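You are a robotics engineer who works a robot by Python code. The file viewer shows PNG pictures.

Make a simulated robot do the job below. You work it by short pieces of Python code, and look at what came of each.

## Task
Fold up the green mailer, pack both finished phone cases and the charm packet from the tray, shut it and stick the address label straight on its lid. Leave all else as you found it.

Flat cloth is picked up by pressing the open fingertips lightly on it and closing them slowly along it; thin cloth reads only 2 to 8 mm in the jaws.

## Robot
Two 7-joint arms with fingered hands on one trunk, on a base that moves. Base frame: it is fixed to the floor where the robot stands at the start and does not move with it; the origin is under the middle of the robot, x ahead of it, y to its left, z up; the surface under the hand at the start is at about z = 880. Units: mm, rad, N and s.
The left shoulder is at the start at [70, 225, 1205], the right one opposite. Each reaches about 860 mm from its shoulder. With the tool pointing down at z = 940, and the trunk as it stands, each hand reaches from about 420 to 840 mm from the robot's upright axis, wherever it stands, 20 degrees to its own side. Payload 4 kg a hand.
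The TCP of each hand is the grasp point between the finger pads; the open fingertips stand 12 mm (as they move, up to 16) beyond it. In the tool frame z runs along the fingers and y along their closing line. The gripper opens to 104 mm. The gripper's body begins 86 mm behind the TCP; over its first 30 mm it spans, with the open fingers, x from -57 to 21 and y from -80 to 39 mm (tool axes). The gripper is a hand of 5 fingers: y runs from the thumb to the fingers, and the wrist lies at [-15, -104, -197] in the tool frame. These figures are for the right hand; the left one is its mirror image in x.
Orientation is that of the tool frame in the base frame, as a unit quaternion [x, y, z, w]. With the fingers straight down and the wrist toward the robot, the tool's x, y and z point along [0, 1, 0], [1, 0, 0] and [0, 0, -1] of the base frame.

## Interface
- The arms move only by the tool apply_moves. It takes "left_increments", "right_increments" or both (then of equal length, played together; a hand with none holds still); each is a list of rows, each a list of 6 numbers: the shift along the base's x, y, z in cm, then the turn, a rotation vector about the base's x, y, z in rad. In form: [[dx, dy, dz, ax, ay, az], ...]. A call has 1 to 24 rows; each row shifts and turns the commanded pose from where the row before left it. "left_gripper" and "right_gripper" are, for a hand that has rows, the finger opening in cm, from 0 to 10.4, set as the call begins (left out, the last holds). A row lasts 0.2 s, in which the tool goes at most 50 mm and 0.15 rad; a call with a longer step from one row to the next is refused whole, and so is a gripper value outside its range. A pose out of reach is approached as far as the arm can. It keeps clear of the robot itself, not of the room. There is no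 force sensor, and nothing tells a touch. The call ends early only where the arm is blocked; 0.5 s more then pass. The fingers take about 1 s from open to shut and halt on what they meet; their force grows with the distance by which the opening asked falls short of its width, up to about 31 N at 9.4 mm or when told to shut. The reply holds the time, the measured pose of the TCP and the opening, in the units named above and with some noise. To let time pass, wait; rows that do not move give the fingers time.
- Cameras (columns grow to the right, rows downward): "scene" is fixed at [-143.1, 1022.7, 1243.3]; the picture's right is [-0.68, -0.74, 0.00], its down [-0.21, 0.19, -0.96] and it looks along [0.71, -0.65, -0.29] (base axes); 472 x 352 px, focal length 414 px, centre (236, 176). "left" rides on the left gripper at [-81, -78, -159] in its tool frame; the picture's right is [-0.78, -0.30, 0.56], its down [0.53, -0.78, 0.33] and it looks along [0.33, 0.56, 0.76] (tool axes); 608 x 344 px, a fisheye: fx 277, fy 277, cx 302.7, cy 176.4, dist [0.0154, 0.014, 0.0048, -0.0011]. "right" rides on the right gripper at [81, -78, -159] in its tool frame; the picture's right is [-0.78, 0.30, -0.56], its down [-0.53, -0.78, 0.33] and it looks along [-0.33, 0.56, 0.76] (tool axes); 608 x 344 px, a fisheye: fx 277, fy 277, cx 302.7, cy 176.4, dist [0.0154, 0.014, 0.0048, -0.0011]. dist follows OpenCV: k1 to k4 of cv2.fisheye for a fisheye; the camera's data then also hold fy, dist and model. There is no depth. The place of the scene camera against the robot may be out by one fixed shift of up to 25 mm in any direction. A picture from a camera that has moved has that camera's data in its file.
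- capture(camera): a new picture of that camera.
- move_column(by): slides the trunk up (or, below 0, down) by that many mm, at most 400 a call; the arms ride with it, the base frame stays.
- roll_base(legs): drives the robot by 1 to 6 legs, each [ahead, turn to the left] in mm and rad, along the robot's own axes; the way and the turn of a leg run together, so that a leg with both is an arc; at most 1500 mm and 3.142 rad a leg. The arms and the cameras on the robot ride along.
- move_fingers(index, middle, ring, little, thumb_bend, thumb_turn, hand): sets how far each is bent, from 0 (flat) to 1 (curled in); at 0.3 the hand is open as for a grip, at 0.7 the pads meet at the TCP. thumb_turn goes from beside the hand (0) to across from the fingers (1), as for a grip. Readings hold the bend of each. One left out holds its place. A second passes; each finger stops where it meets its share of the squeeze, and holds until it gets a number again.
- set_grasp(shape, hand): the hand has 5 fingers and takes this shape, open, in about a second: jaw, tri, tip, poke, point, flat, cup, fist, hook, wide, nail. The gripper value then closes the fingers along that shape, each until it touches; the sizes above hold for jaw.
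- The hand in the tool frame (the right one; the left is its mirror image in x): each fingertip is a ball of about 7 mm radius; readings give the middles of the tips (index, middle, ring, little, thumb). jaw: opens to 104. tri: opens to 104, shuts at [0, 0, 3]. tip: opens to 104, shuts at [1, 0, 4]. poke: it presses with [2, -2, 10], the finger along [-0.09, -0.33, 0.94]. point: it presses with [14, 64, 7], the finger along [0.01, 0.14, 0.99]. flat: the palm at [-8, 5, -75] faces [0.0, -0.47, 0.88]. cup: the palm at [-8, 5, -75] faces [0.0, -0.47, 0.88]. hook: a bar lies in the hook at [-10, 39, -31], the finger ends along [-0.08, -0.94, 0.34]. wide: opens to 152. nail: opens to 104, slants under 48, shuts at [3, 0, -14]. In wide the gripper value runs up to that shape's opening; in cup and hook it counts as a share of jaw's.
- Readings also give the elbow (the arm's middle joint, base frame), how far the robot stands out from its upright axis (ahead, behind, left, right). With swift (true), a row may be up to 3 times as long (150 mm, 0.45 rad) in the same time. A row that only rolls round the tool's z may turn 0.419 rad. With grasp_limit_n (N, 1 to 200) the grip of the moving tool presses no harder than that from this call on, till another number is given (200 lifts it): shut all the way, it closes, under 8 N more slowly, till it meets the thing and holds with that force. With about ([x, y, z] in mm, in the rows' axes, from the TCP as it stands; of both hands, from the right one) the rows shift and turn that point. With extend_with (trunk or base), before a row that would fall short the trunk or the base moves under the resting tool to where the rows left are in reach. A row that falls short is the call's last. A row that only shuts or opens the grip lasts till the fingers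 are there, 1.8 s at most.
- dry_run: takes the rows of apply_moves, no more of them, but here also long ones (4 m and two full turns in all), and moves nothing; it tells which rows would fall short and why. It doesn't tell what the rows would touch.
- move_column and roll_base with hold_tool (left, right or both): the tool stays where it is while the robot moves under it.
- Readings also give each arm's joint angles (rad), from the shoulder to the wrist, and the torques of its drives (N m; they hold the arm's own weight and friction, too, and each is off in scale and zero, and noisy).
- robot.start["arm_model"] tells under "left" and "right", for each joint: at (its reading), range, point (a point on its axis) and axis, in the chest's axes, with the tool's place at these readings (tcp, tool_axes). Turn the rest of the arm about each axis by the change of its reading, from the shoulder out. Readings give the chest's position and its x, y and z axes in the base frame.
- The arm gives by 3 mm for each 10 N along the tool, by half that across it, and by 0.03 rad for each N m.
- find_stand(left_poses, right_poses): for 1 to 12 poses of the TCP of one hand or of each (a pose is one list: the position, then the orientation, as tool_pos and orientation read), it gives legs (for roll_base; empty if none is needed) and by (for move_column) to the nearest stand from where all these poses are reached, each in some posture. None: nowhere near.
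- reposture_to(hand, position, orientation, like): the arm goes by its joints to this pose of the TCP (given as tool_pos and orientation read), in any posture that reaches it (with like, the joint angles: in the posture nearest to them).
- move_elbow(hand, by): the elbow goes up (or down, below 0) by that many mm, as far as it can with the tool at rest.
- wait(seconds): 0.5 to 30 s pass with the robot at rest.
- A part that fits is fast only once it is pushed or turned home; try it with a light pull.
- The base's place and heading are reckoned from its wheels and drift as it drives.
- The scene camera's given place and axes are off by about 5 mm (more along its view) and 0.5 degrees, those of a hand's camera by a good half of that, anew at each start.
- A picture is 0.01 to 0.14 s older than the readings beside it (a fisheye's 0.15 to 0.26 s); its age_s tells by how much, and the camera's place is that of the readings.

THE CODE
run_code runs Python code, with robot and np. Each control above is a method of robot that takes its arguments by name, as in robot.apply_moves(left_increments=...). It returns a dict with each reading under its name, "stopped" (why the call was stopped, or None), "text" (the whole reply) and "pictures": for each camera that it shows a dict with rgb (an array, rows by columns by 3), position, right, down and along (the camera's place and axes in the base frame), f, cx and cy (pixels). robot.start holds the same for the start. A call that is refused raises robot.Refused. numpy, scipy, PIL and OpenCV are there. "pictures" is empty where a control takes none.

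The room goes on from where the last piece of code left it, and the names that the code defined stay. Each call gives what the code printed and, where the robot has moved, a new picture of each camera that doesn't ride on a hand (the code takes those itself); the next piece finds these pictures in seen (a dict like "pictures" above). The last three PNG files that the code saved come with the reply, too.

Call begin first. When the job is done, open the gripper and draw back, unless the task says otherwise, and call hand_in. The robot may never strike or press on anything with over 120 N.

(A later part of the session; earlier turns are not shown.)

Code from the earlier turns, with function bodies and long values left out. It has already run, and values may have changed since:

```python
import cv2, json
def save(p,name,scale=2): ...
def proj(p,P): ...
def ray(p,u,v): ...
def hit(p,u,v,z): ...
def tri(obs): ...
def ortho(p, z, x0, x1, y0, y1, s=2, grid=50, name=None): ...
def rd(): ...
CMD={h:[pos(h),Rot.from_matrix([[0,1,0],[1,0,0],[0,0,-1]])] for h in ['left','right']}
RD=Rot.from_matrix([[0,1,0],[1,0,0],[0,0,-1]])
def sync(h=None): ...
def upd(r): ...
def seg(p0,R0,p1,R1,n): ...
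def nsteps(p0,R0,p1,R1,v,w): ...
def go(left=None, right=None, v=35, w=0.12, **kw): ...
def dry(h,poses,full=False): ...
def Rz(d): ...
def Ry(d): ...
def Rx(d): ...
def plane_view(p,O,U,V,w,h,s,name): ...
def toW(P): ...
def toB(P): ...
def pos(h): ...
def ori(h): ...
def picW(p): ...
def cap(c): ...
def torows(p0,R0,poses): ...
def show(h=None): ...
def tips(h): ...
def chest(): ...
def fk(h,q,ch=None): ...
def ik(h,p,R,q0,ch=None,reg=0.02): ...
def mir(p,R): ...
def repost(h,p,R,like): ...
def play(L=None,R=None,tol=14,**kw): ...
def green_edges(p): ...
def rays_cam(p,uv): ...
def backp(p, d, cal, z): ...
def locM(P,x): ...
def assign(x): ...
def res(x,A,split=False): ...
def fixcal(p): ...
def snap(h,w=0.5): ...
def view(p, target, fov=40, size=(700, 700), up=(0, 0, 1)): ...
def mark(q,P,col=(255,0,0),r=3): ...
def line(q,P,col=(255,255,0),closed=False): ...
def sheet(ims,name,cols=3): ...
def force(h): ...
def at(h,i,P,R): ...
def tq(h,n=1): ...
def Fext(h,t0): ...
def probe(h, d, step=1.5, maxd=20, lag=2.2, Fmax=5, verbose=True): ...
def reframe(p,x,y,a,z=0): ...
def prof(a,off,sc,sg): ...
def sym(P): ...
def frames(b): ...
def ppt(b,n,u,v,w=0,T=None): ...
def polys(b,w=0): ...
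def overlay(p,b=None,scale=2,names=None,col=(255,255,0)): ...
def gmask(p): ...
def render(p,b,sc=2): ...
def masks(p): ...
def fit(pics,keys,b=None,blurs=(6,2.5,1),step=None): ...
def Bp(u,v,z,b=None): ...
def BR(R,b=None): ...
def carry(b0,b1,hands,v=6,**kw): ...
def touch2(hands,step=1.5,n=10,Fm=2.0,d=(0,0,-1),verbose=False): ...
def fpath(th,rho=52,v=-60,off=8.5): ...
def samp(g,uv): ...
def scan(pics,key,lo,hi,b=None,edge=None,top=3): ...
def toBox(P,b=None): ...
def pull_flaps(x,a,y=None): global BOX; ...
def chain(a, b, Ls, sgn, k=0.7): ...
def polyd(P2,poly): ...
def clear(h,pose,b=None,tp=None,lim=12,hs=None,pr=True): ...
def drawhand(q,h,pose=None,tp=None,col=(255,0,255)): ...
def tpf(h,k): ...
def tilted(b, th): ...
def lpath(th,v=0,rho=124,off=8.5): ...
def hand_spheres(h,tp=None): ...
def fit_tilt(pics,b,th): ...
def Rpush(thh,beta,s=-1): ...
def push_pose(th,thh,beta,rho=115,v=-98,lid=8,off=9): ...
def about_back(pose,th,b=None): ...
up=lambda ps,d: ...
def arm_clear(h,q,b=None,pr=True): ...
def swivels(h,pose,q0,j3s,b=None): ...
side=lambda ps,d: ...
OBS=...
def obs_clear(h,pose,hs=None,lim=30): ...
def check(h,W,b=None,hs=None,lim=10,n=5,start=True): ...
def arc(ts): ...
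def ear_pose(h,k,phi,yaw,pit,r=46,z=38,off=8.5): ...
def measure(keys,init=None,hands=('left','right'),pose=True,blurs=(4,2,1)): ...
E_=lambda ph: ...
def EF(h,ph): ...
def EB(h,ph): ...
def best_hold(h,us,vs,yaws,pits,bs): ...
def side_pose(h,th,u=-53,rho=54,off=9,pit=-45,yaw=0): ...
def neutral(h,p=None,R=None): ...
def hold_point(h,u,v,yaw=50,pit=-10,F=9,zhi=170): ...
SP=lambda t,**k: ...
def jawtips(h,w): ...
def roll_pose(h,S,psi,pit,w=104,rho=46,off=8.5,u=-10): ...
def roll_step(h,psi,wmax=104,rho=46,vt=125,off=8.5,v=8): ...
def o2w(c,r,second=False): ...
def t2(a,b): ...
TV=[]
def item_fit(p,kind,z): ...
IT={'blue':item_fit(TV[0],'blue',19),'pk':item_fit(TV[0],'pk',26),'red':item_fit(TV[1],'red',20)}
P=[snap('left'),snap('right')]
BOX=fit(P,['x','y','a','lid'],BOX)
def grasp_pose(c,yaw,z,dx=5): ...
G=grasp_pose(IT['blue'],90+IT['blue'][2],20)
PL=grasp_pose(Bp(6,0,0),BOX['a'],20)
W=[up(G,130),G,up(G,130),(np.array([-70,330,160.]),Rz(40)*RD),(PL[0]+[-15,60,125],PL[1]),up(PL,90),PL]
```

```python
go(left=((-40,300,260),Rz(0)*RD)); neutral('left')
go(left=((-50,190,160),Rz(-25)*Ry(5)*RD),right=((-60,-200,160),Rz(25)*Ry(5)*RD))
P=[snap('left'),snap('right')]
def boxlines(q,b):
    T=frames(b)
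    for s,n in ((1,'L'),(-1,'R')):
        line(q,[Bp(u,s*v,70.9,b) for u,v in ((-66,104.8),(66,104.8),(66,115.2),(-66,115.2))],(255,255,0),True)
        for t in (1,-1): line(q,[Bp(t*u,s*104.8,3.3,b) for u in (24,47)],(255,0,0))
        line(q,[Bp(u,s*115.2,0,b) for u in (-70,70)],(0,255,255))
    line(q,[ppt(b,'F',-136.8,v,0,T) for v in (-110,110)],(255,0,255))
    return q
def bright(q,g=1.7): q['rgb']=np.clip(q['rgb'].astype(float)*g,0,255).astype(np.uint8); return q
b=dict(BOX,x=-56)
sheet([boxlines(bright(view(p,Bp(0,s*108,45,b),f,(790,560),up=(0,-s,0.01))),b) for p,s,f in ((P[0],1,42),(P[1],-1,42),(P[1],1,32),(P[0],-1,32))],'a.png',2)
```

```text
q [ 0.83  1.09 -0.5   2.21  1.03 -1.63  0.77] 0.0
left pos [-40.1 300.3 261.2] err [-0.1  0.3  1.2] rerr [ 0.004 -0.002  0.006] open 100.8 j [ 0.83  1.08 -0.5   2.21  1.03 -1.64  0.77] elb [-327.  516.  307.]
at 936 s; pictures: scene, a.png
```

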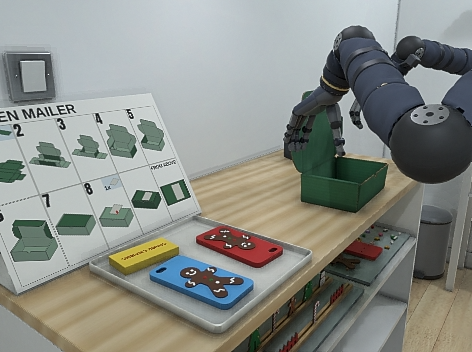

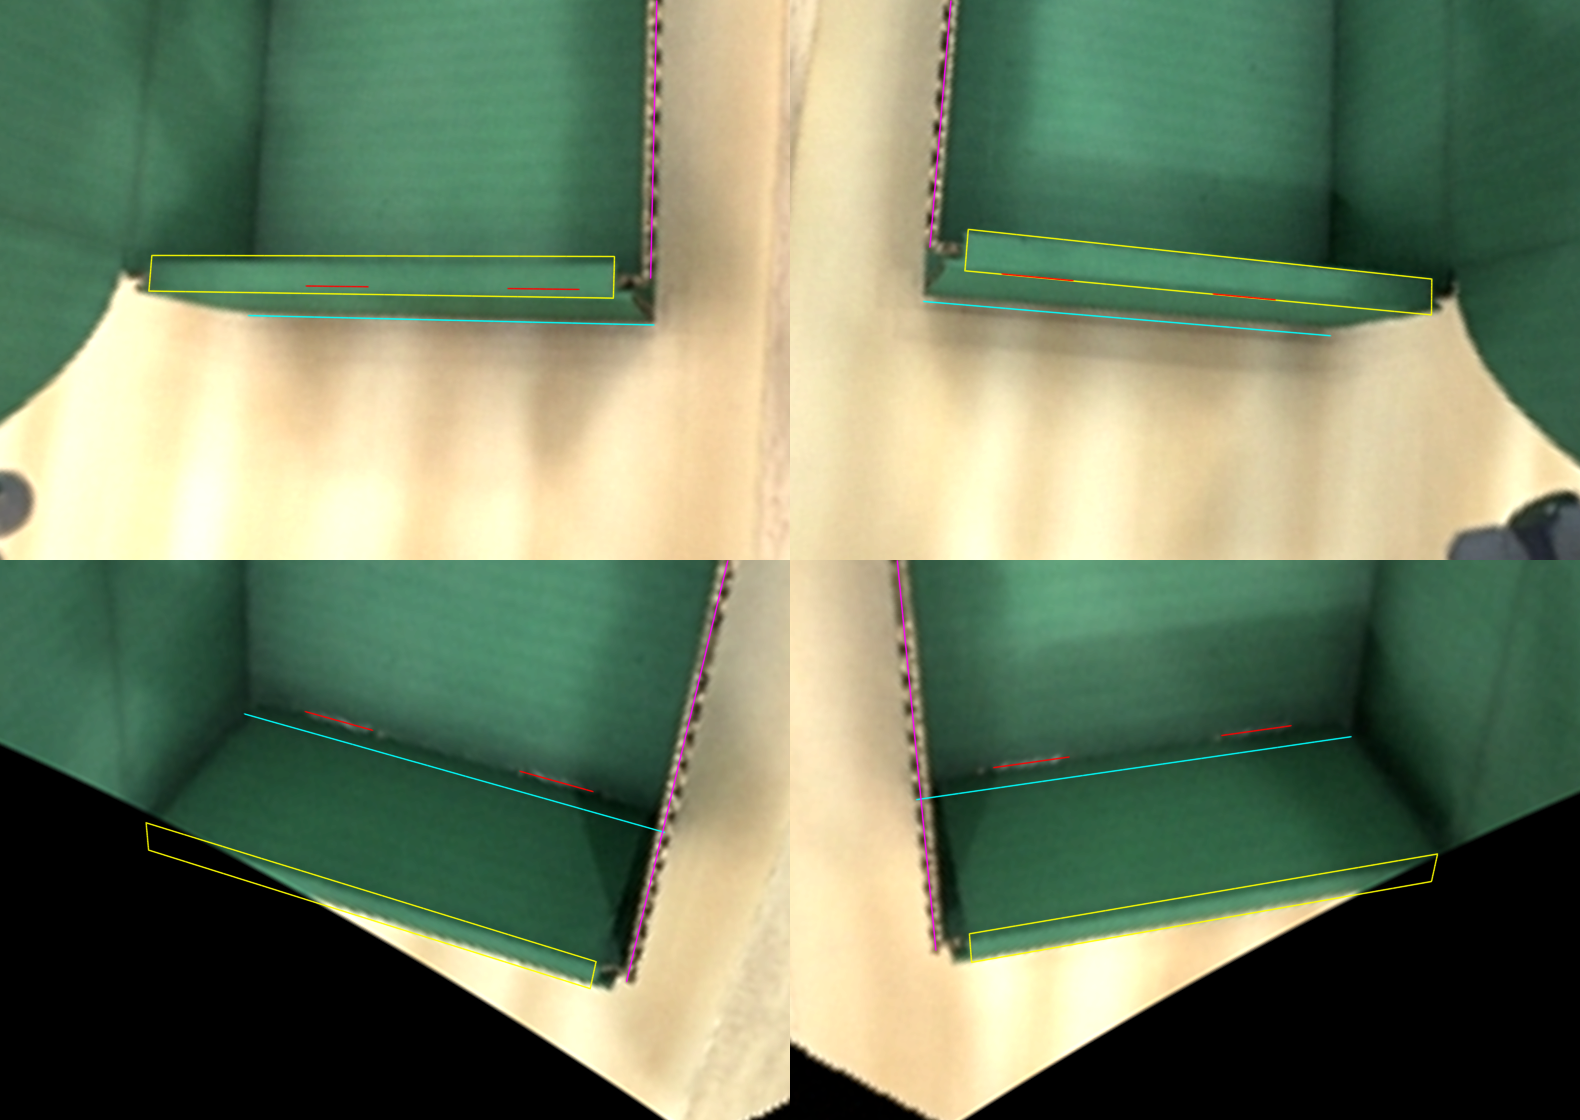

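```python
BOX.update(x=-56,B=87,lid=-1,F=85)
go(right=((-70,-290,200),Rz(10)*RD))
G=grasp_pose(IT['blue']+[1,0,0],90+IT['blue'][2],24)
W=[(np.array([-40,380,170.]),Rz(30)*RD),up(G,100),G]
check('left',W[:2]); r=dry('left',W+[up(G,-10)]); assert 'every row' in r['text']
go(left=W[:2],left_gripper=10.4); show('left')
p=snap('left'); item_fit(p,'blue',19)
go(left=up(G,6),v=15); p=snap('left'); show('left'); print(tips('left').round(1))
q=view(p,pos('left')+[0,0,-10],60,(800,600)); mark(q,tips('left')); sc=snap('scene')
sheet([q,view(sc,pos('left'),25,(800,600))],'a.png',2)
```

```text
left 0 []
   left 1 []
every row is in reach
left fingertips at the last pose, as now bent (base frame): [[335.0, 725.0, 889.0], [318.0, 722.0, 887.0], [303.0, 720.0, 890.0], [288.0, 714.0, 910.0], [355.0, 610.0, 891.0]]
left pos [  8.1 546.9 122.5] err [ 0.9  0.9 -1.5] rerr [-0.006  0.003 -0.003] open 100.8 j [ 0.7   0.94 -0.52  1.48  0.43 -1.84  1.56] elb [-314.  489.  265.]
blue c 4.9 545.6 size 158.5 80.3 long axis -2.4
left pos [  7.3 546.5  29.5] err [ 0.1  0.5 -0.5] rerr [-0.006  0.003 -0.005] open 100.8 j [ 0.6   0.88 -0.57  1.36  0.37 -1.65  1.64] elb [-324.  477.  233.]
[[ 16.6 604.2  26.9]
 [ -0.8 606.6  24.7]
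 [-16.5 608.3  27.3]
 [-33.1 606.   47.4]
 [  4.4 487.8  28.5]]
at 944 s; pictures: scene, a.png
```

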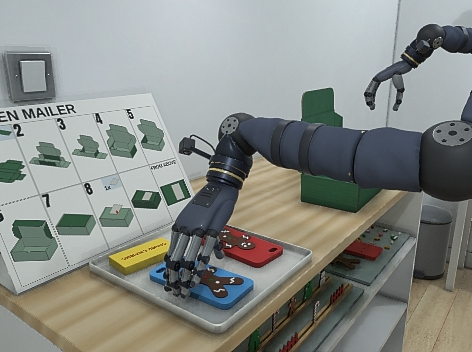

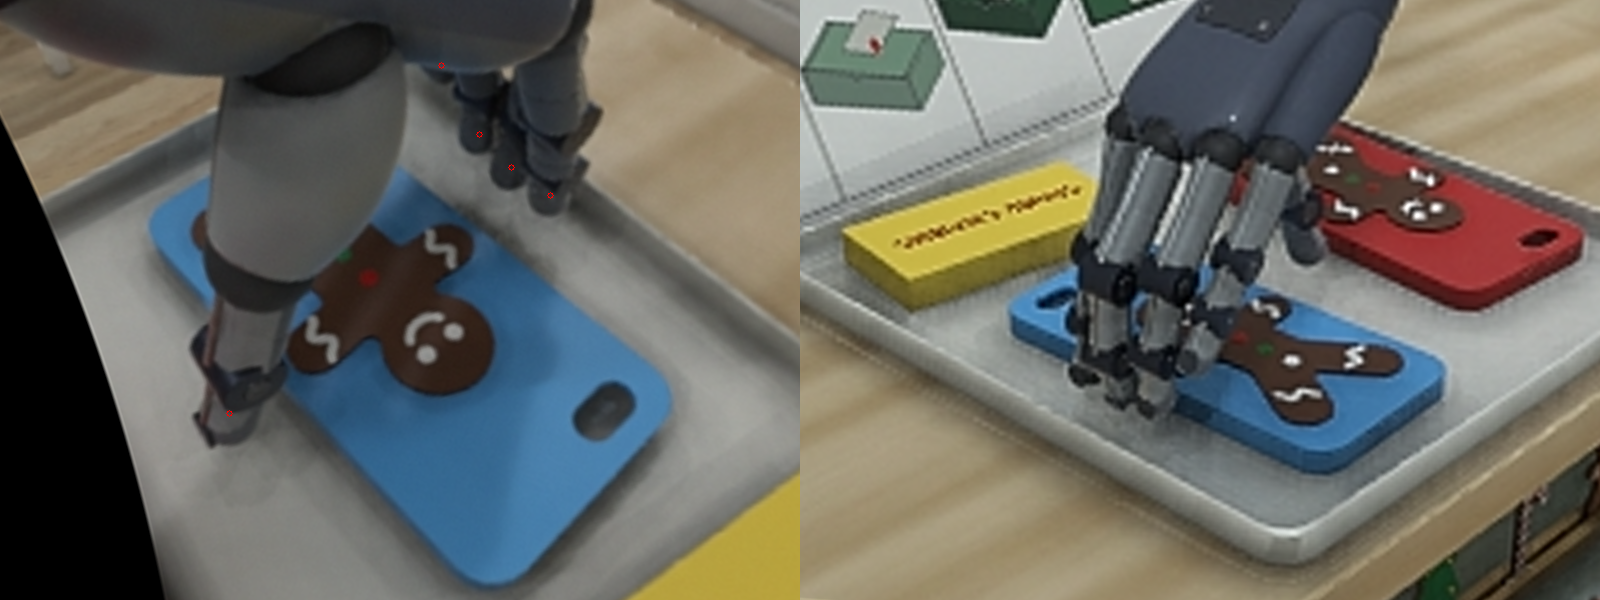

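```python
def grasp_pose(c,yaw,z,dx=5):
    R=Rz(yaw)*Ry(-0.5)*RD; return (np.array([c[0],c[1],z])-R.apply([dx,0,0]),R)
G=grasp_pose(IT['blue']+[2,0,0],90+IT['blue'][2],24)
go(left=G,left_gripper=9.0,v=5); upd(robot.wait(seconds=0.5))
touch2(('left',),Fm=3,n=9); zt=pos('left')[2]; print('floor tcp z',zt)
go(left=((*CMD['left'][0][:2],zt+0.3),None)); upd(robot.wait(seconds=0.5))
play(L=[tuple(CMD['left'])]*2,left_gripper=0,grasp_limit_n=10); upd(robot.wait(seconds=0.5)); show('left'); print(tips('left').round(1))
p1=snap('left'); zg=pos('left')[2]
go(left=up(CMD['left'],25),v=6); go(left=up(CMD['left'],40),v=12); p2=snap('left'); show('left')
sheet([view(p1,p1['tp']+[0,0,-10],60,(530,450)),view(p2,p2['tp']+[0,0,-10],60,(530,450)),view(snap('scene'),pos('left'),20,(530,450))],'a.png',3)
```

```text
left contact: tips [13.1 14.4 16.3 33.6 12.9] err [-0.1 -0.3  1.8] F [-1.2 -0.2  3.3]
floor tcp z 16.79999999999995
left pos [  8.6 546.1  18.3] err [0.4 0.  1.2] rerr [0.002 0.007 0.004] open 74.3 j [ 0.6   0.85 -0.59  1.33  0.33 -1.64  1.67] elb [-321.  469.  228.]
[[ 16.2 589.2  14.8]
 [ -0.7 590.2  14.6]
 [-16.8 591.1  19.5]
 [-31.9 588.1  30.7]
 [  6.5 499.6  14.8]]
left pos [  8.  546.   83.6] err [-0.2  0.   1.5] rerr [0.002 0.005 0.004] open 74.1 j [ 0.66  0.92 -0.56  1.44  0.38 -1.77  1.62] elb [-318.  488.  253.]
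at 959 s; pictures: scene, a.png
```

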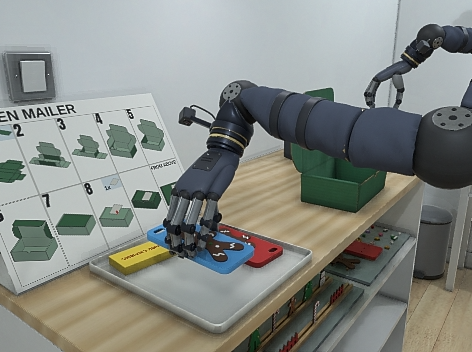

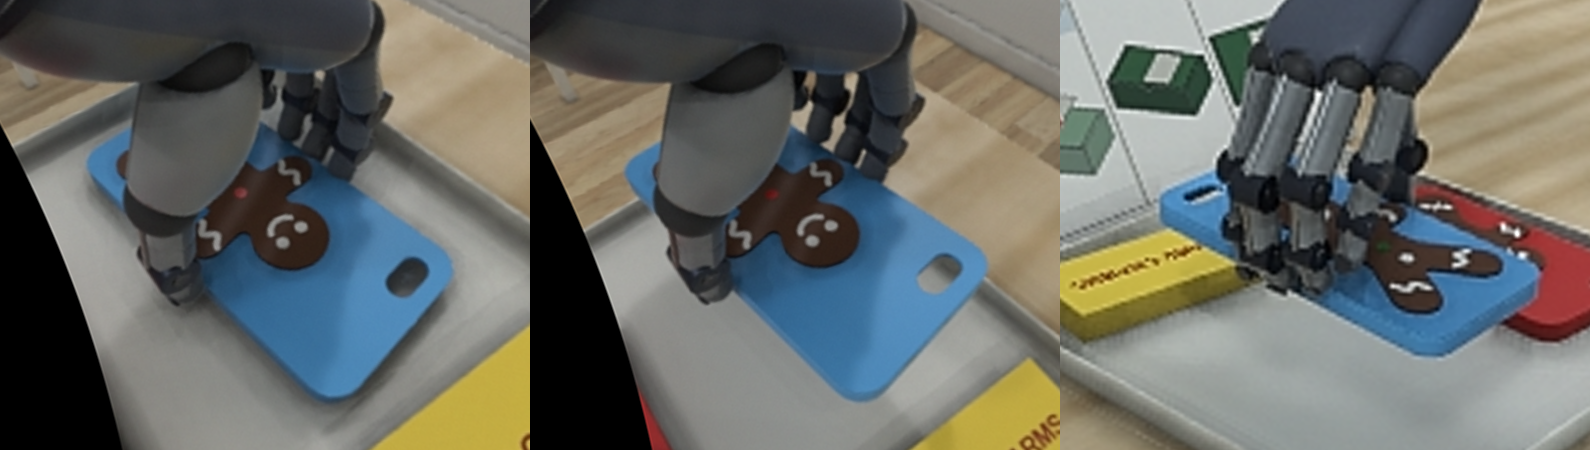

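```python
PL=grasp_pose(Bp(-1,0,0),BOX['a'],22)
W=[(np.array([-20,480,125.]),Rz(70)*Ry(-.5)*RD),(np.array([-70,300,130.]),Rz(15)*Ry(-.5)*RD),(Bp(-15,120,125),PL[1]),(PL[0]+[-6,0,85],PL[1]),up(PL,70),PL]
check('left',W); r=dry('left',W); assert 'every row' in r['text']
go(left=W[:5],v=25,w=0.09); p=snap('left'); pr=snap('right')
go(left=up(PL,25),v=8); p2=snap('left'); show('left')
sheet([overlay(p,scale=1.3),overlay(pr,scale=1.3),overlay(p2,scale=1.3)],'a.png',2)
```

```text
left 0 []
   left 1 []
   left 2 []
   left 3 []
   left 4 []
   left 5 [(6.3, 'B', 'middle1'), (6.7, 'bot', 'index3'), (7.1, 'lid', 'middle1'), (9.6, 'F', 'thumb2'), (10.0, 'table', 'index3')]
every row is in reach
left fingertips at the last pose, as now bent (base frame): [[473.0, 117.0, 897.0], [470.0, 133.0, 897.0], [464.0, 150.0, 901.0], [459.0, 163.0, 913.0], [385.0, 104.0, 897.0]]
left pos [-59.5 -10.7  46.9] err [-2.3 -0.1 -0.1] rerr [ 0.001  0.004 -0.   ] open 72.8 j [ 0.68  0.26 -1.18  1.94  0.14 -1.66  1.15] elb [-248.  299.  158.]
at 969 s; pictures: scene, a.png
```

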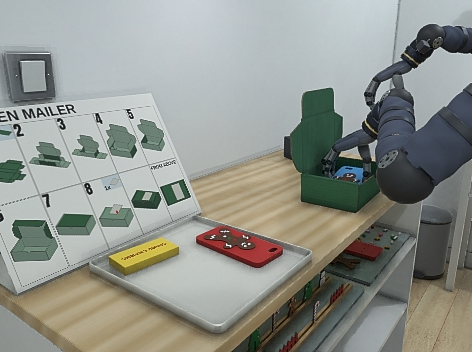

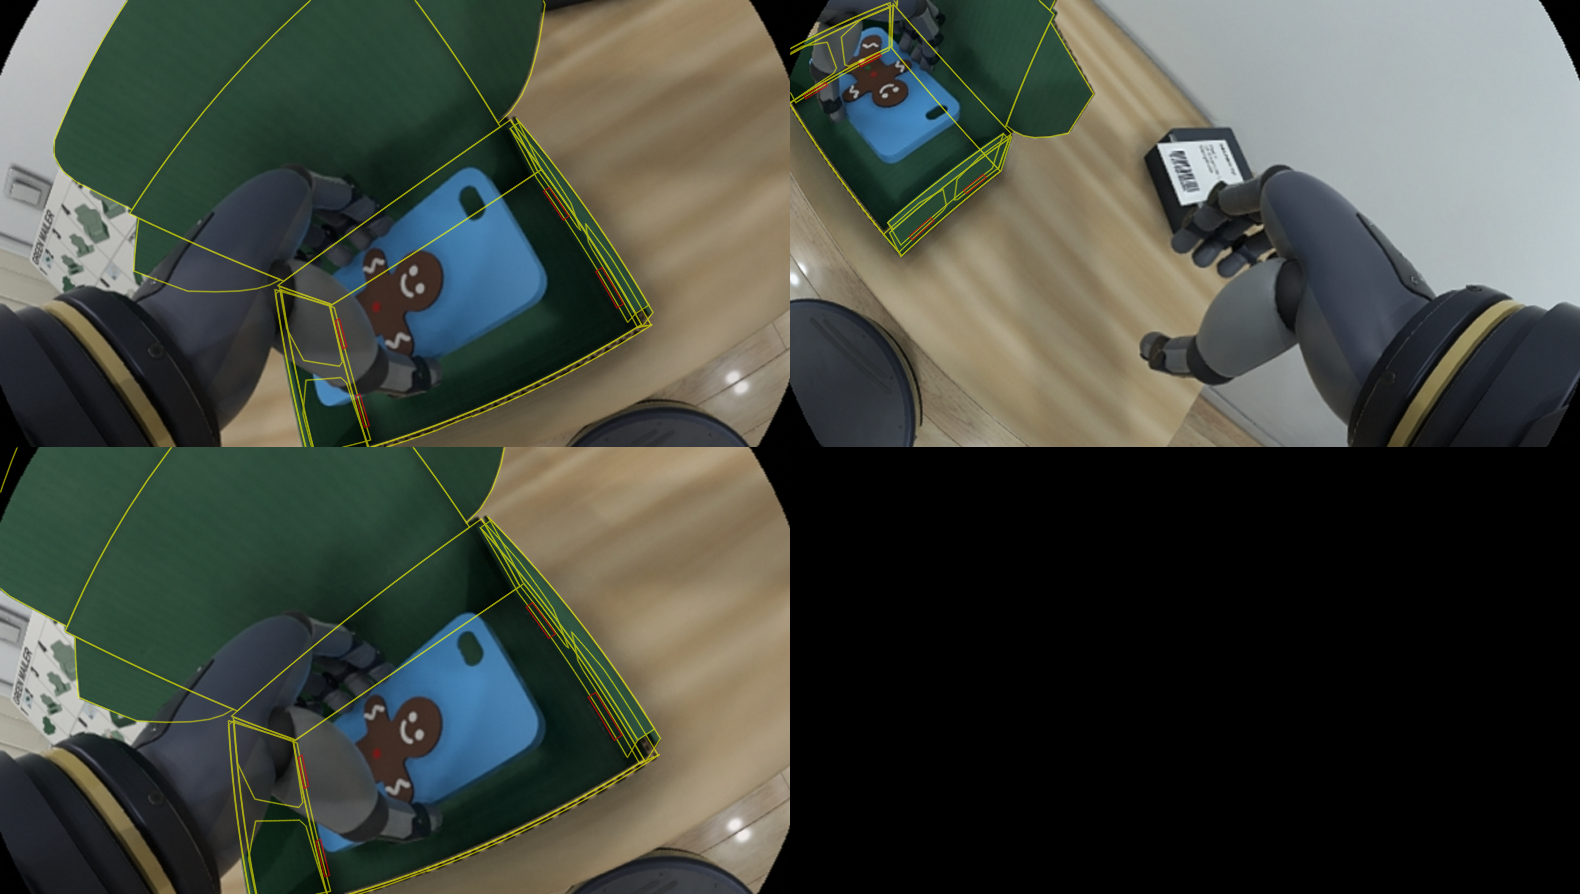

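```python
go(left=(PL[0]+[2,0,1],PL[1]),v=7); touch2(('left',),Fm=2,n=7); show('left')
play(L=[tuple(CMD['left'])]*2,left_gripper=8.6); upd(robot.wait(seconds=0.5))
go(left=up(CMD['left'],25),v=6); go(left=(CMD['left'][0]+[-4,0,75],None),v=15)
go(left=(Bp(-20,100,150),BR(Ry(3)*RD))); p=snap('left')
W=[(np.array([-60,300,170.]),Rz(15)*RD),(np.array([15,410,120.]),Rz(80)*RD)]; check('left',W); go(left=W,left_gripper=10.4)
p2=snap('left'); IT['red']=item_fit(p2,'red',20)
sheet([bright(view(p,Bp(0,0,10),60,(700,760),up=(1,0,0)),1.3),ortho(p2,19,-150,230,330,680,2,grid=50)],'a.png',2)
```

```text
left contact: tips [21.7 21.5 25.1 37.5 21.3] err [-1.5 -0.2  4.7] F [ 0.1 -1.5  5.4]
left pos [-56.8 -10.8  24.7] err [-1.5 -0.2  4.7] rerr [-0.002 -0.008 -0.003] open 70.1 j [ 0.66  0.26 -1.22  1.88  0.11 -1.59  1.17] elb [-250.  301.  156.]
   left 0 []
   left 1 []
red c 18.7 406.8 size 157.2 79.1 long axis -9.8
at 983 s; pictures: scene, a.png
```

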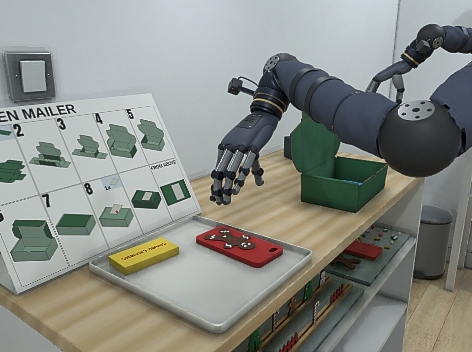

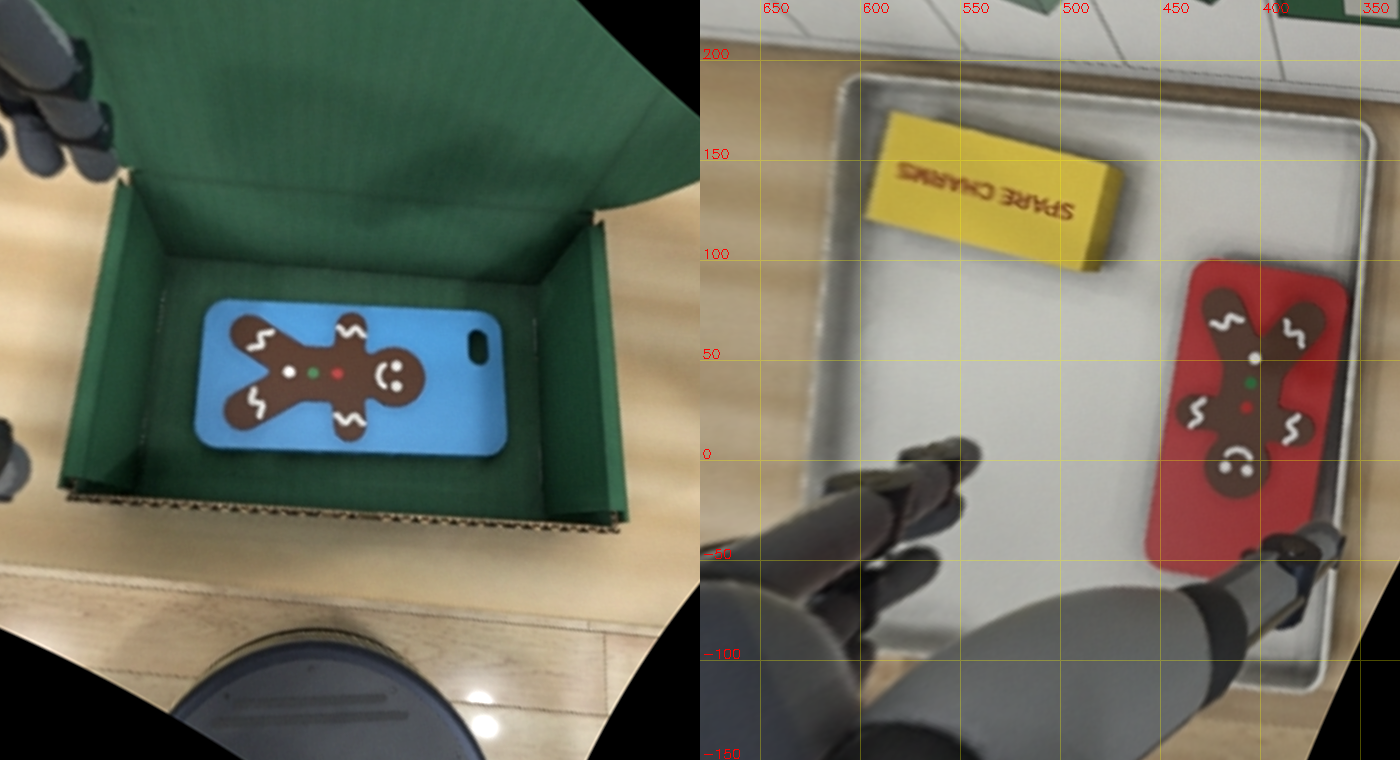

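```python
upd(robot.set_grasp(shape='tri',hand='left')); print(rd()['left_fingertips'])
Rg=Rz(90-9.8)*Ry(-0.5)*RD; nrm=Rg.apply([0,1,0]); c=np.array([17,407,0.])
Pt=c-nrm*(39+9.5)
go(left=at('left',4,Pt+[0,0,60],Rg)); go(left=at('left',4,Pt+[0,0,34],Rg),v=10)
touch2(('left',),Fm=2,n=12); go(left=up(CMD['left'],2.5)); print(tips('left').round(1))
p1=snap('left')
go(left=(CMD['left'][0]+nrm*12,None),v=4); go(left=(CMD['left'][0]+nrm*16+[0,0,-5],None),v=4); p2=snap('left'); show('left')
go(left=(CMD['left'][0]-nrm*6,None),v=4); go(left=up(CMD['left'],80),v=15)
p3=snap('left'); IT['red']=item_fit(p3,'red',19)
sheet([view(p1,p1['tp']+[0,-20,-10],60,(530,450)),view(p2,p2['tp']+[0,-20,-10],60,(530,450)),ortho(p3,19,-100,125,330,595,2,grid=50)],'a.png',3)
```

```text
[[-8.4, 56.1, 4.3], [9.4, 58.9, 4.3], [24.6, -7.3, -51.6], [36.8, -8.7, -55.9], [0.6, -60.1, 0.8]]
left contact: tips [21.6 21.8 80.  87.1 24.2] err [ 0.5 -2.1  0.8] F [-1.4 -0.8  3.1]
[[ 39.1 473.3  23.4]
 [ 22.3 477.9  23.7]
 [ -6.  414.8  81.4]
 [-16.8 415.7  88.6]
 [ 11.7 361.5  23.4]]
left pos [ 24.6 444.6  24.4] err [ 0.3 -1.3  2.3] rerr [-0.007 -0.001  0.003] open 92.7 j [ 0.69  0.8  -0.79  1.5   0.37 -1.74  1.78] elb [-295.  460.  228.]
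red c 24.5 419.5 size 149.6 78.7 long axis -10.1
at 1006 s; pictures: scene, a.png
```

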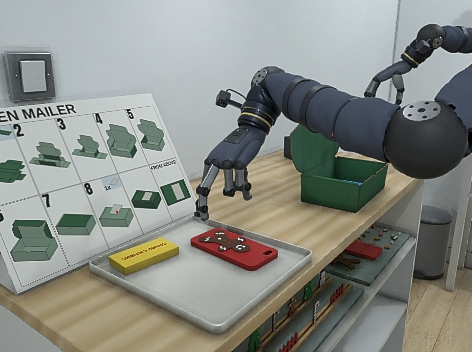

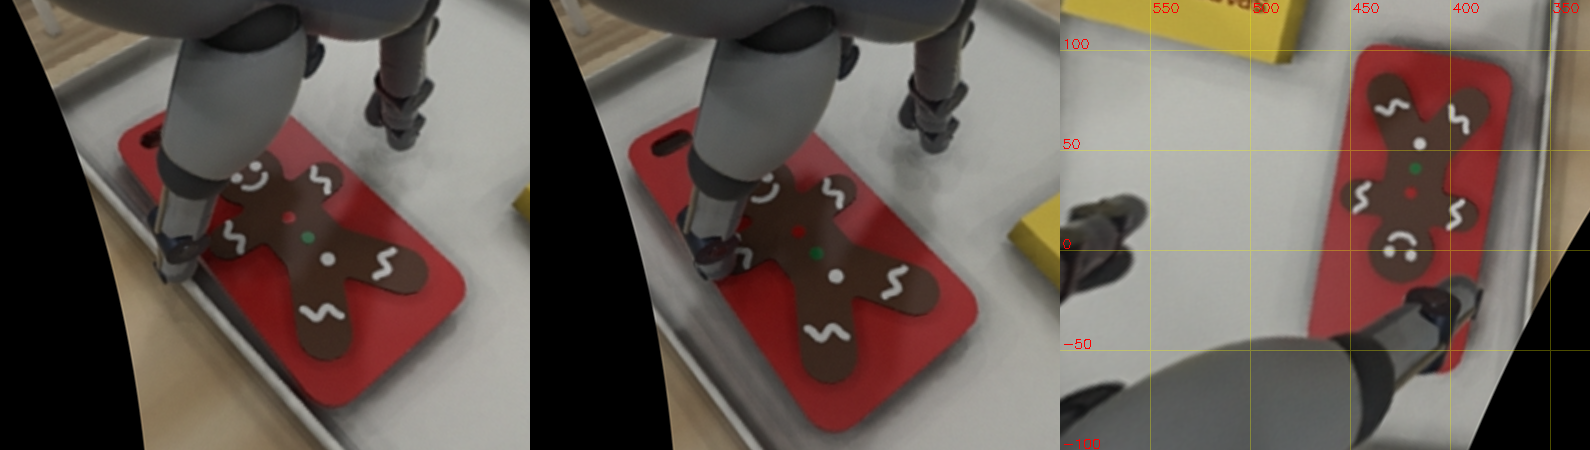

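```python
c=np.array([20.5,420.2,0.]); Rg=Rz(90-10)*Ry(-1)*RD; nrm=Rg.apply([0,1,0])
play(L=[tuple(CMD['left'])],left_gripper=10.4); upd(robot.wait(seconds=0.5))
Pt=c-nrm*(39+10.5)
go(left=at('left',4,Pt+[0,0,50],Rg)); go(left=at('left',4,Pt+[0,0,25],Rg),v=8)
touch2(('left',),Fm=2.5,n=10); go(left=up(CMD['left'],2.5)); print(tips('left').round(1))
go(left=(CMD['left'][0]+nrm*20,None),v=4); show('left')
go(left=(CMD['left'][0]-nrm*6,None),v=4); go(left=(CMD['left'][0]+[-30,0,90],None),v=15)
p3=snap('left'); IT['red']=item_fit(p3,'red',19)
sheet([ortho(p3,19,-100,125,330,595,2,grid=50)],'a.png',1)
```

```text
left contact: tips [13.  13.1 70.2 77.3 12.6] err [-1.5 -0.6  0.7] F [-0.1 -0.1  3.9]
[[ 42.3 483.4  12.9]
 [ 23.7 487.7  13.1]
 [ -3.5 425.1  70.7]
 [-14.4 426.1  77.8]
 [ 12.2 370.8  13.3]]
left pos [ 25.3 448.7  19. ] err [-0.2 -0.2  1.3] rerr [-0.002 -0.002 -0.002] open 96.9 j [ 0.68  0.81 -0.81  1.49  0.36 -1.71  1.78] elb [-298.  459.  231.]
red c 23.5 435.7 size 157.7 79.3 long axis -12.3
at 1027 s; pictures: scene, a.png
```

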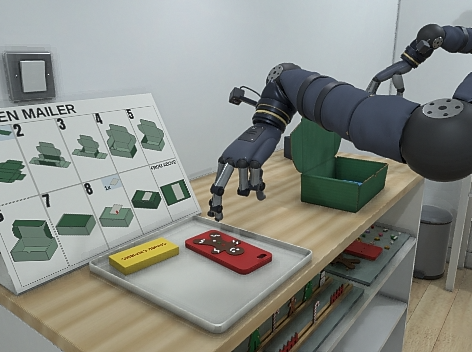

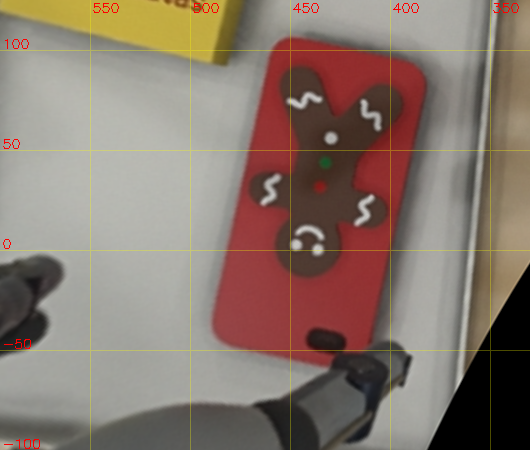

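```python
G=grasp_pose(IT['red'],90+IT['red'][2],23,dx=2); G=(G[0],Rz(90+IT['red'][2])*Ry(-1)*RD)
go(left=up(G,50),left_gripper=9.8); go(left=G,v=10)
touch2(('left',),Fm=3,n=9); zt=pos('left')[2]
go(left=((*CMD['left'][0][:2],zt-0.7),None)); upd(robot.wait(seconds=0.5))
play(L=[tuple(CMD['left'])]*2,left_gripper=0,grasp_limit_n=10); upd(robot.wait(seconds=0.5)); show('left'); print(tips('left').round(1))
p1=snap('left'); zg=pos('left')[2]
go(left=up(CMD['left'],20),v=8); p2=snap('left',1.0); show('left')
sheet([view(p1,p1['tp']+[0,0,-10],60,(530,450)),view(p2,p2['tp']+[0,0,-10],60,(530,450)),view(snap('scene'),pos('left'),20,(530,450))],'a.png',3)
```

```text
left contact: tips [13.  12.3 70.8 77.9 12.2] err [ 0.4 -1.3  3.7] F [0.4 0.7 6.3]
left pos [ 24.8 433.8  18.1] err [-0.6 -1.5  2.6] rerr [-0.002 -0.002 -0.004] open 81.6 j [ 0.68  0.8  -0.83  1.52  0.36 -1.71  1.78] elb [-297.  459.  227.]
[[ 45.1 483.7  13.1]
 [ 26.  481.2  14.3]
 [ -1.5 432.6  73.7]
 [-11.4 433.2  81.2]
 [ 14.5 389.8  15.1]]
left pos [ 26.8 433.4  37.6] err [ 1.3 -1.9  2.1] rerr [-0.001 -0.004 -0.004] open 81.8 j [ 0.7   0.82 -0.81  1.55  0.37 -1.75  1.77] elb [-295.  463.  235.]
at 1044 s; pictures: scene, a.png
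```

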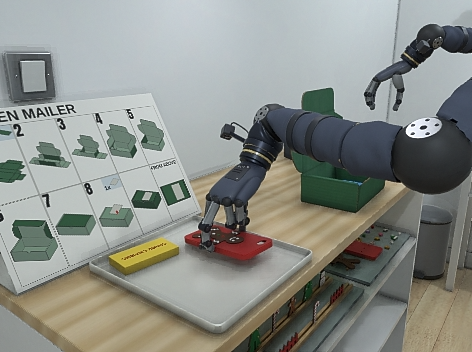

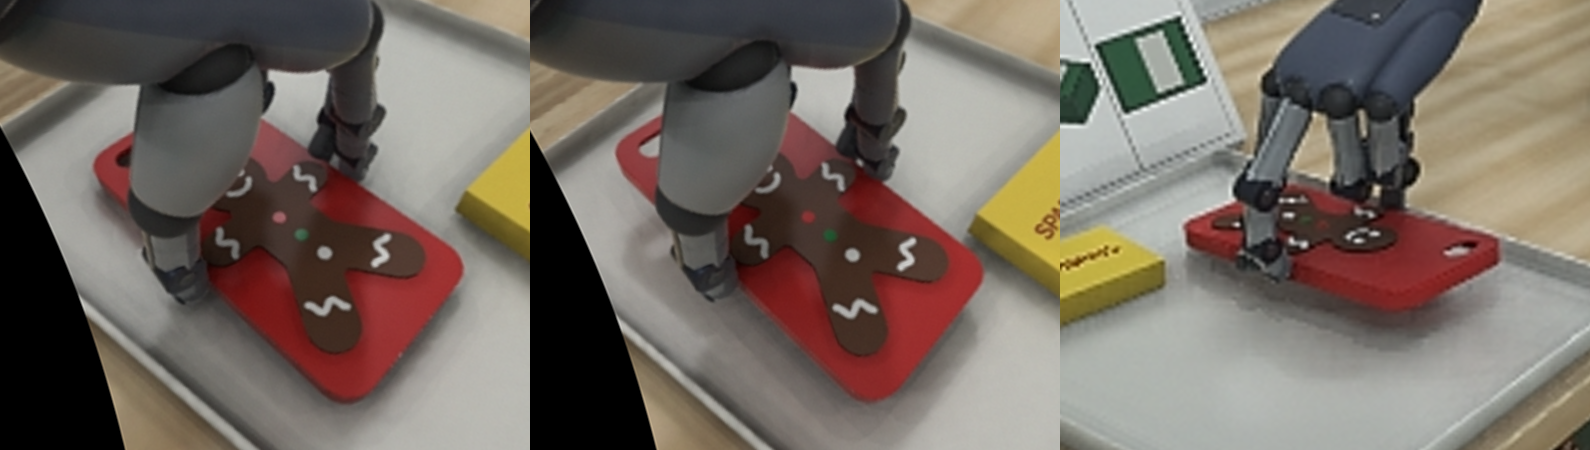

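```python
go(left=((*CMD['left'][0][:2],zt+1),None),v=5); upd(robot.wait(seconds=0.5))
play(L=[tuple(CMD['left'])]*2,left_gripper=9.6); upd(robot.wait(seconds=0.5))
go(left=(CMD['left'][0]+Rz(-12.3).apply([7,1.5,0]),None),v=4); go(left=((*CMD['left'][0][:2],zt-0.7),None)); upd(robot.wait(seconds=0.5))
play(L=[tuple(CMD['left'])]*2,left_gripper=0,grasp_limit_n=16); upd(robot.wait(seconds=0.5)); show('left'); print(tips('left').round(1))
p1=snap('left')
go(left=up(CMD['left'],20),v=8); p2=snap('left',2.0); show('left')
sheet([view(p1,p1['tp']+[0,0,-10],60,(530,450)),view(p2,p2['tp']+[0,0,-10],60,(530,450)),view(snap('scene'),pos('left'),20,(530,450))],'a.png',3)
```

```text
left pos [ 33.  434.5  17.4] err [ 0.4 -0.8  1.9] rerr [-0.002 -0.002 -0.004] open 75.8 j [ 0.69  0.78 -0.82  1.48  0.35 -1.7   1.76] elb [-293.  457.  227.]
[[ 51.3 474.6  14. ]
 [ 34.5 478.8  14.1]
 [  6.6 432.1  73.5]
 [ -5.5 434.1  79.1]
 [ 21.8 387.3  13.5]]
left pos [ 33.1 435.9  37.7] err [0.5 0.6 2.2] rerr [ 0.001 -0.005 -0.002] open 73.5 j [ 0.71  0.8  -0.81  1.52  0.36 -1.74  1.75] elb [-288.  457.  230.]
at 1055 s; pictures: scene, a.png
```

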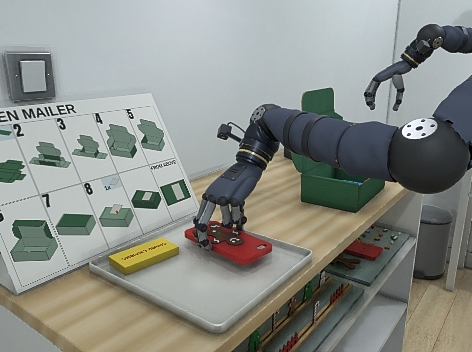

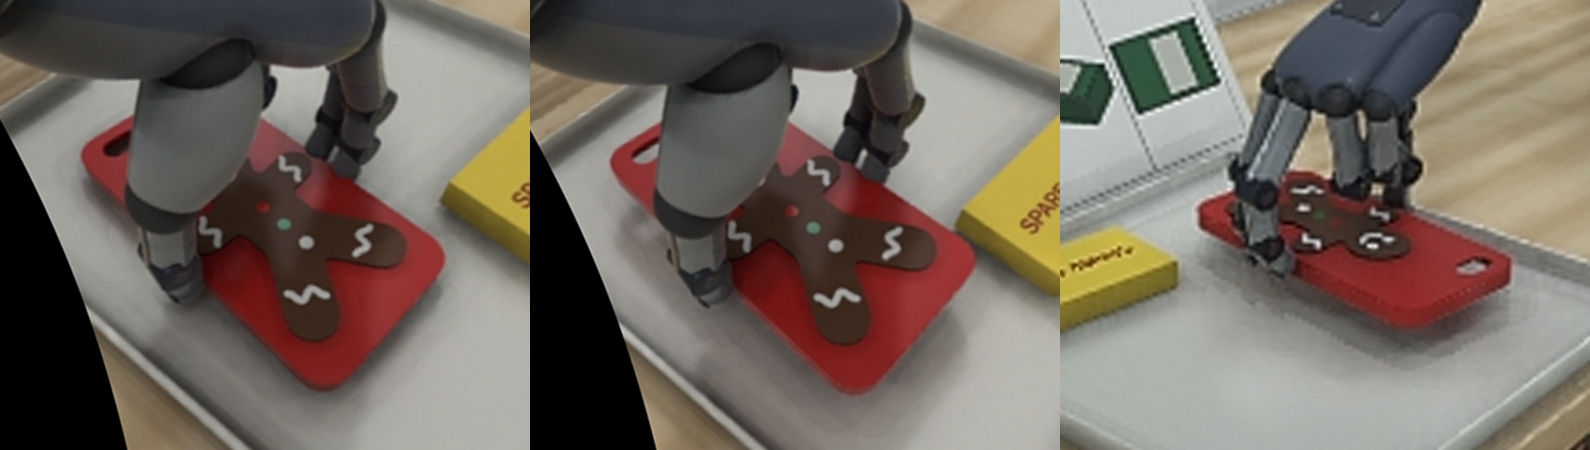

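```python
PL=grasp_pose(Bp(0,0,0),BOX['a'],40,dx=9.5)
W=[up(CMD['left'],80),(np.array([-70,300,130.]),Rz(15)*Ry(-.5)*RD),(Bp(-15,120,125),PL[1]),(PL[0]+[-5,0,70],PL[1]),up(PL,55)]
r=dry('left',W+[PL]); assert 'every row' in r['text']
go(left=W,v=28,w=0.10); p=snap('left'); print(rd()['left_opening'])
go(left=PL,v=12); p2=snap('left'); show('left')
sheet([overlay(p,scale=1.3),overlay(p2,scale=1.3)],'a.png',2)
```

```text
every row is in reach
left fingertips at the last pose, as now bent (base frame): [[475.0, 110.0, 915.0], [471.0, 126.0, 915.0], [420.0, 132.0, 984.0], [417.0, 144.0, 989.0], [386.0, 99.0, 915.0]]
73.2
left pos [-58.1 -14.3  39.2] err [-1.6  0.9 -0.8] rerr [ 0.    -0.001  0.002] open 73.2 j [ 0.76  0.28 -1.29  1.91  0.19 -1.63  1.26] elb [-227.  303.  175.]
at 1064 s; pictures: scene, a.png
```

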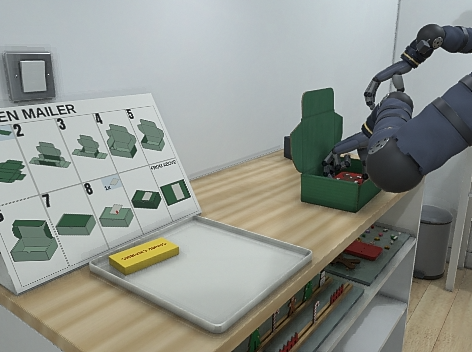

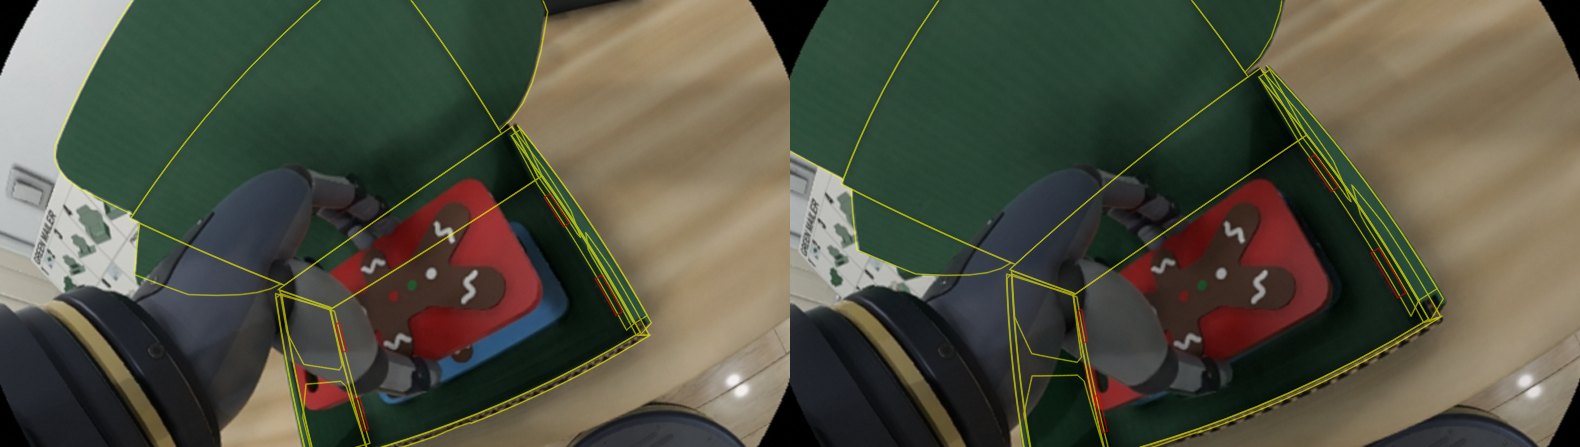

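```python
touch2(('left',),Fm=2,n=10); show('left')
play(L=[tuple(CMD['left'])]*2,left_gripper=8.7); upd(robot.wait(seconds=0.5))
go(left=up(CMD['left'],25),v=6); go(left=(CMD['left'][0]+[-4,0,65],None),v=15)
go(left=(Bp(-20,100,150),BR(Ry(3)*RD))); p=snap('left')
G=grasp_pose(IT['pk'],-14,24,dx=0)
W=[(np.array([-60,300,170.]),Rz(0)*RD),(G[0]+[-50,20,110],G[1])]; check('left',W); r=dry('left',W+[up(G,40),G])
go(left=W,left_gripper=7.0)
p2=snap('left'); IT['pk']=item_fit(p2,'pk',26)
sheet([bright(view(p,Bp(0,0,10),60,(700,760),up=(1,0,0)),1.3),ortho(p2,22,-150,230,330,680,2,grid=50)],'a.png',2)
```

```text
left contact: tips [22.  20.7 89.9 94.7 20.4] err [ 1.2 -0.9  1.4] F [0.4 0.1 2.8]
left pos [-55.3 -16.1  24.9] err [ 1.2 -0.9  1.4] rerr [-0.    -0.004  0.004] open 72.3 j [ 0.74  0.27 -1.3   1.88  0.17 -1.59  1.26] elb [-233.  304.  172.]
   left 0 []
   left 1 []
every row is in reach
left fingertips at the last pose, as now bent (base frame): [[513.0, 681.0, 899.0], [513.0, 698.0, 899.0], [454.0, 713.0, 958.0], [453.0, 724.0, 965.0], [410.0, 687.0, 899.0]]
pk c 129.9 532.3 size 107.1 53.5 long axis 76.1
at 1087 s; pictures: scene, a.png
```

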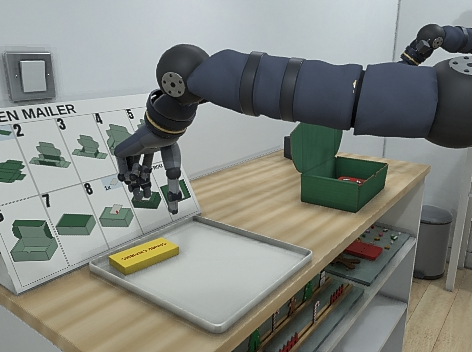

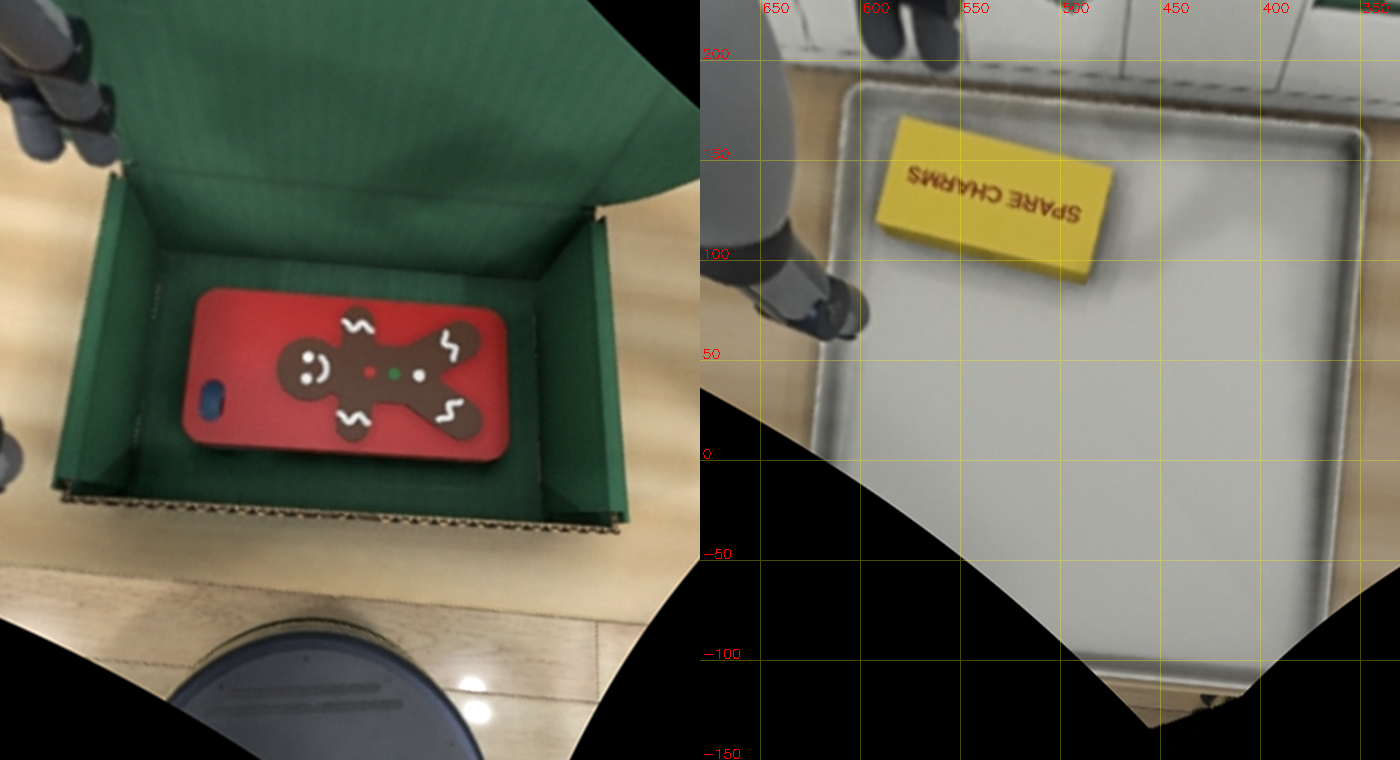

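```python
G=grasp_pose(IT['pk']+[-0.5,1,0],-14,21,dx=0)
go(left=up(G,50),left_gripper=6.8); upd(robot.wait(seconds=0.5)); print(rd()['left_opening'],rd()['left_fingertips'])
t0=tq('left'); go(left=up(G,15),v=8); go(left=G,v=4); upd(robot.wait(seconds=0.5)); show('left'); print(tips('left').round(1),Fext('left',t0).round(1))
play(L=[tuple(CMD['left'])]*2,left_gripper=0,grasp_limit_n=10); upd(robot.wait(seconds=0.5)); show('left'); print(tips('left').round(1))
p1=snap('left')
go(left=(CMD['left'][0]+[-5,0,25],None),v=8); p2=snap('left',1.0); show('left')
sheet([view(p1,p1['tp']+[0,0,-10],60,(530,450)),view(p2,p2['tp']+[0,0,-10],60,(530,450)),view(snap('scene'),pos('left'),20,(530,450))],'a.png',3)
```

```text
67.5 [[-10.1, 40.9, 4.2], [8.5, 40.8, 4.1], [24.5, -7.2, -54.9], [35.8, -8.7, -62.1], [0.0, -42.5, 2.9]]
left pos [129.9 534.   21.9] err [0.5 0.6 0.9] rerr [-0.002 -0.001 -0.001] open 67.5 j [ 0.93  0.75 -0.61  0.58  1.38 -0.94 -0.79] elb [-247.  445.  271.]
[[167.2 514.3  18.1]
 [171.6 532.3  18.2]
 [128.4 559.7  76.7]
 [129.6 571.1  83.9]
 [ 88.7 544.3  18.6]] [-0.2  0.4 -0.8]
left pos [129.9 534.1  21.9] err [0.4 0.8 0.9] rerr [-0.002 -0.001 -0.001] open 0.2 j [ 0.93  0.75 -0.61  0.58  1.38 -0.94 -0.79] elb [-247.  445.  271.]
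[[129.7 526.   18.3]
 [133.9 542.9  19.1]
 [128.5 559.4  83. ]
 [131.2 571.   88.6]
 [123.8 534.6  20.2]]
left pos [125.1 535.   46.9] err [0.7 1.7 0.9] rerr [-0.003  0.001 -0.001] open 0.2 j [ 0.93  0.82 -0.66  0.71  1.4  -0.96 -0.69] elb [-265.  464.  278.]
at 1099 s; pictures: scene, a.png
```

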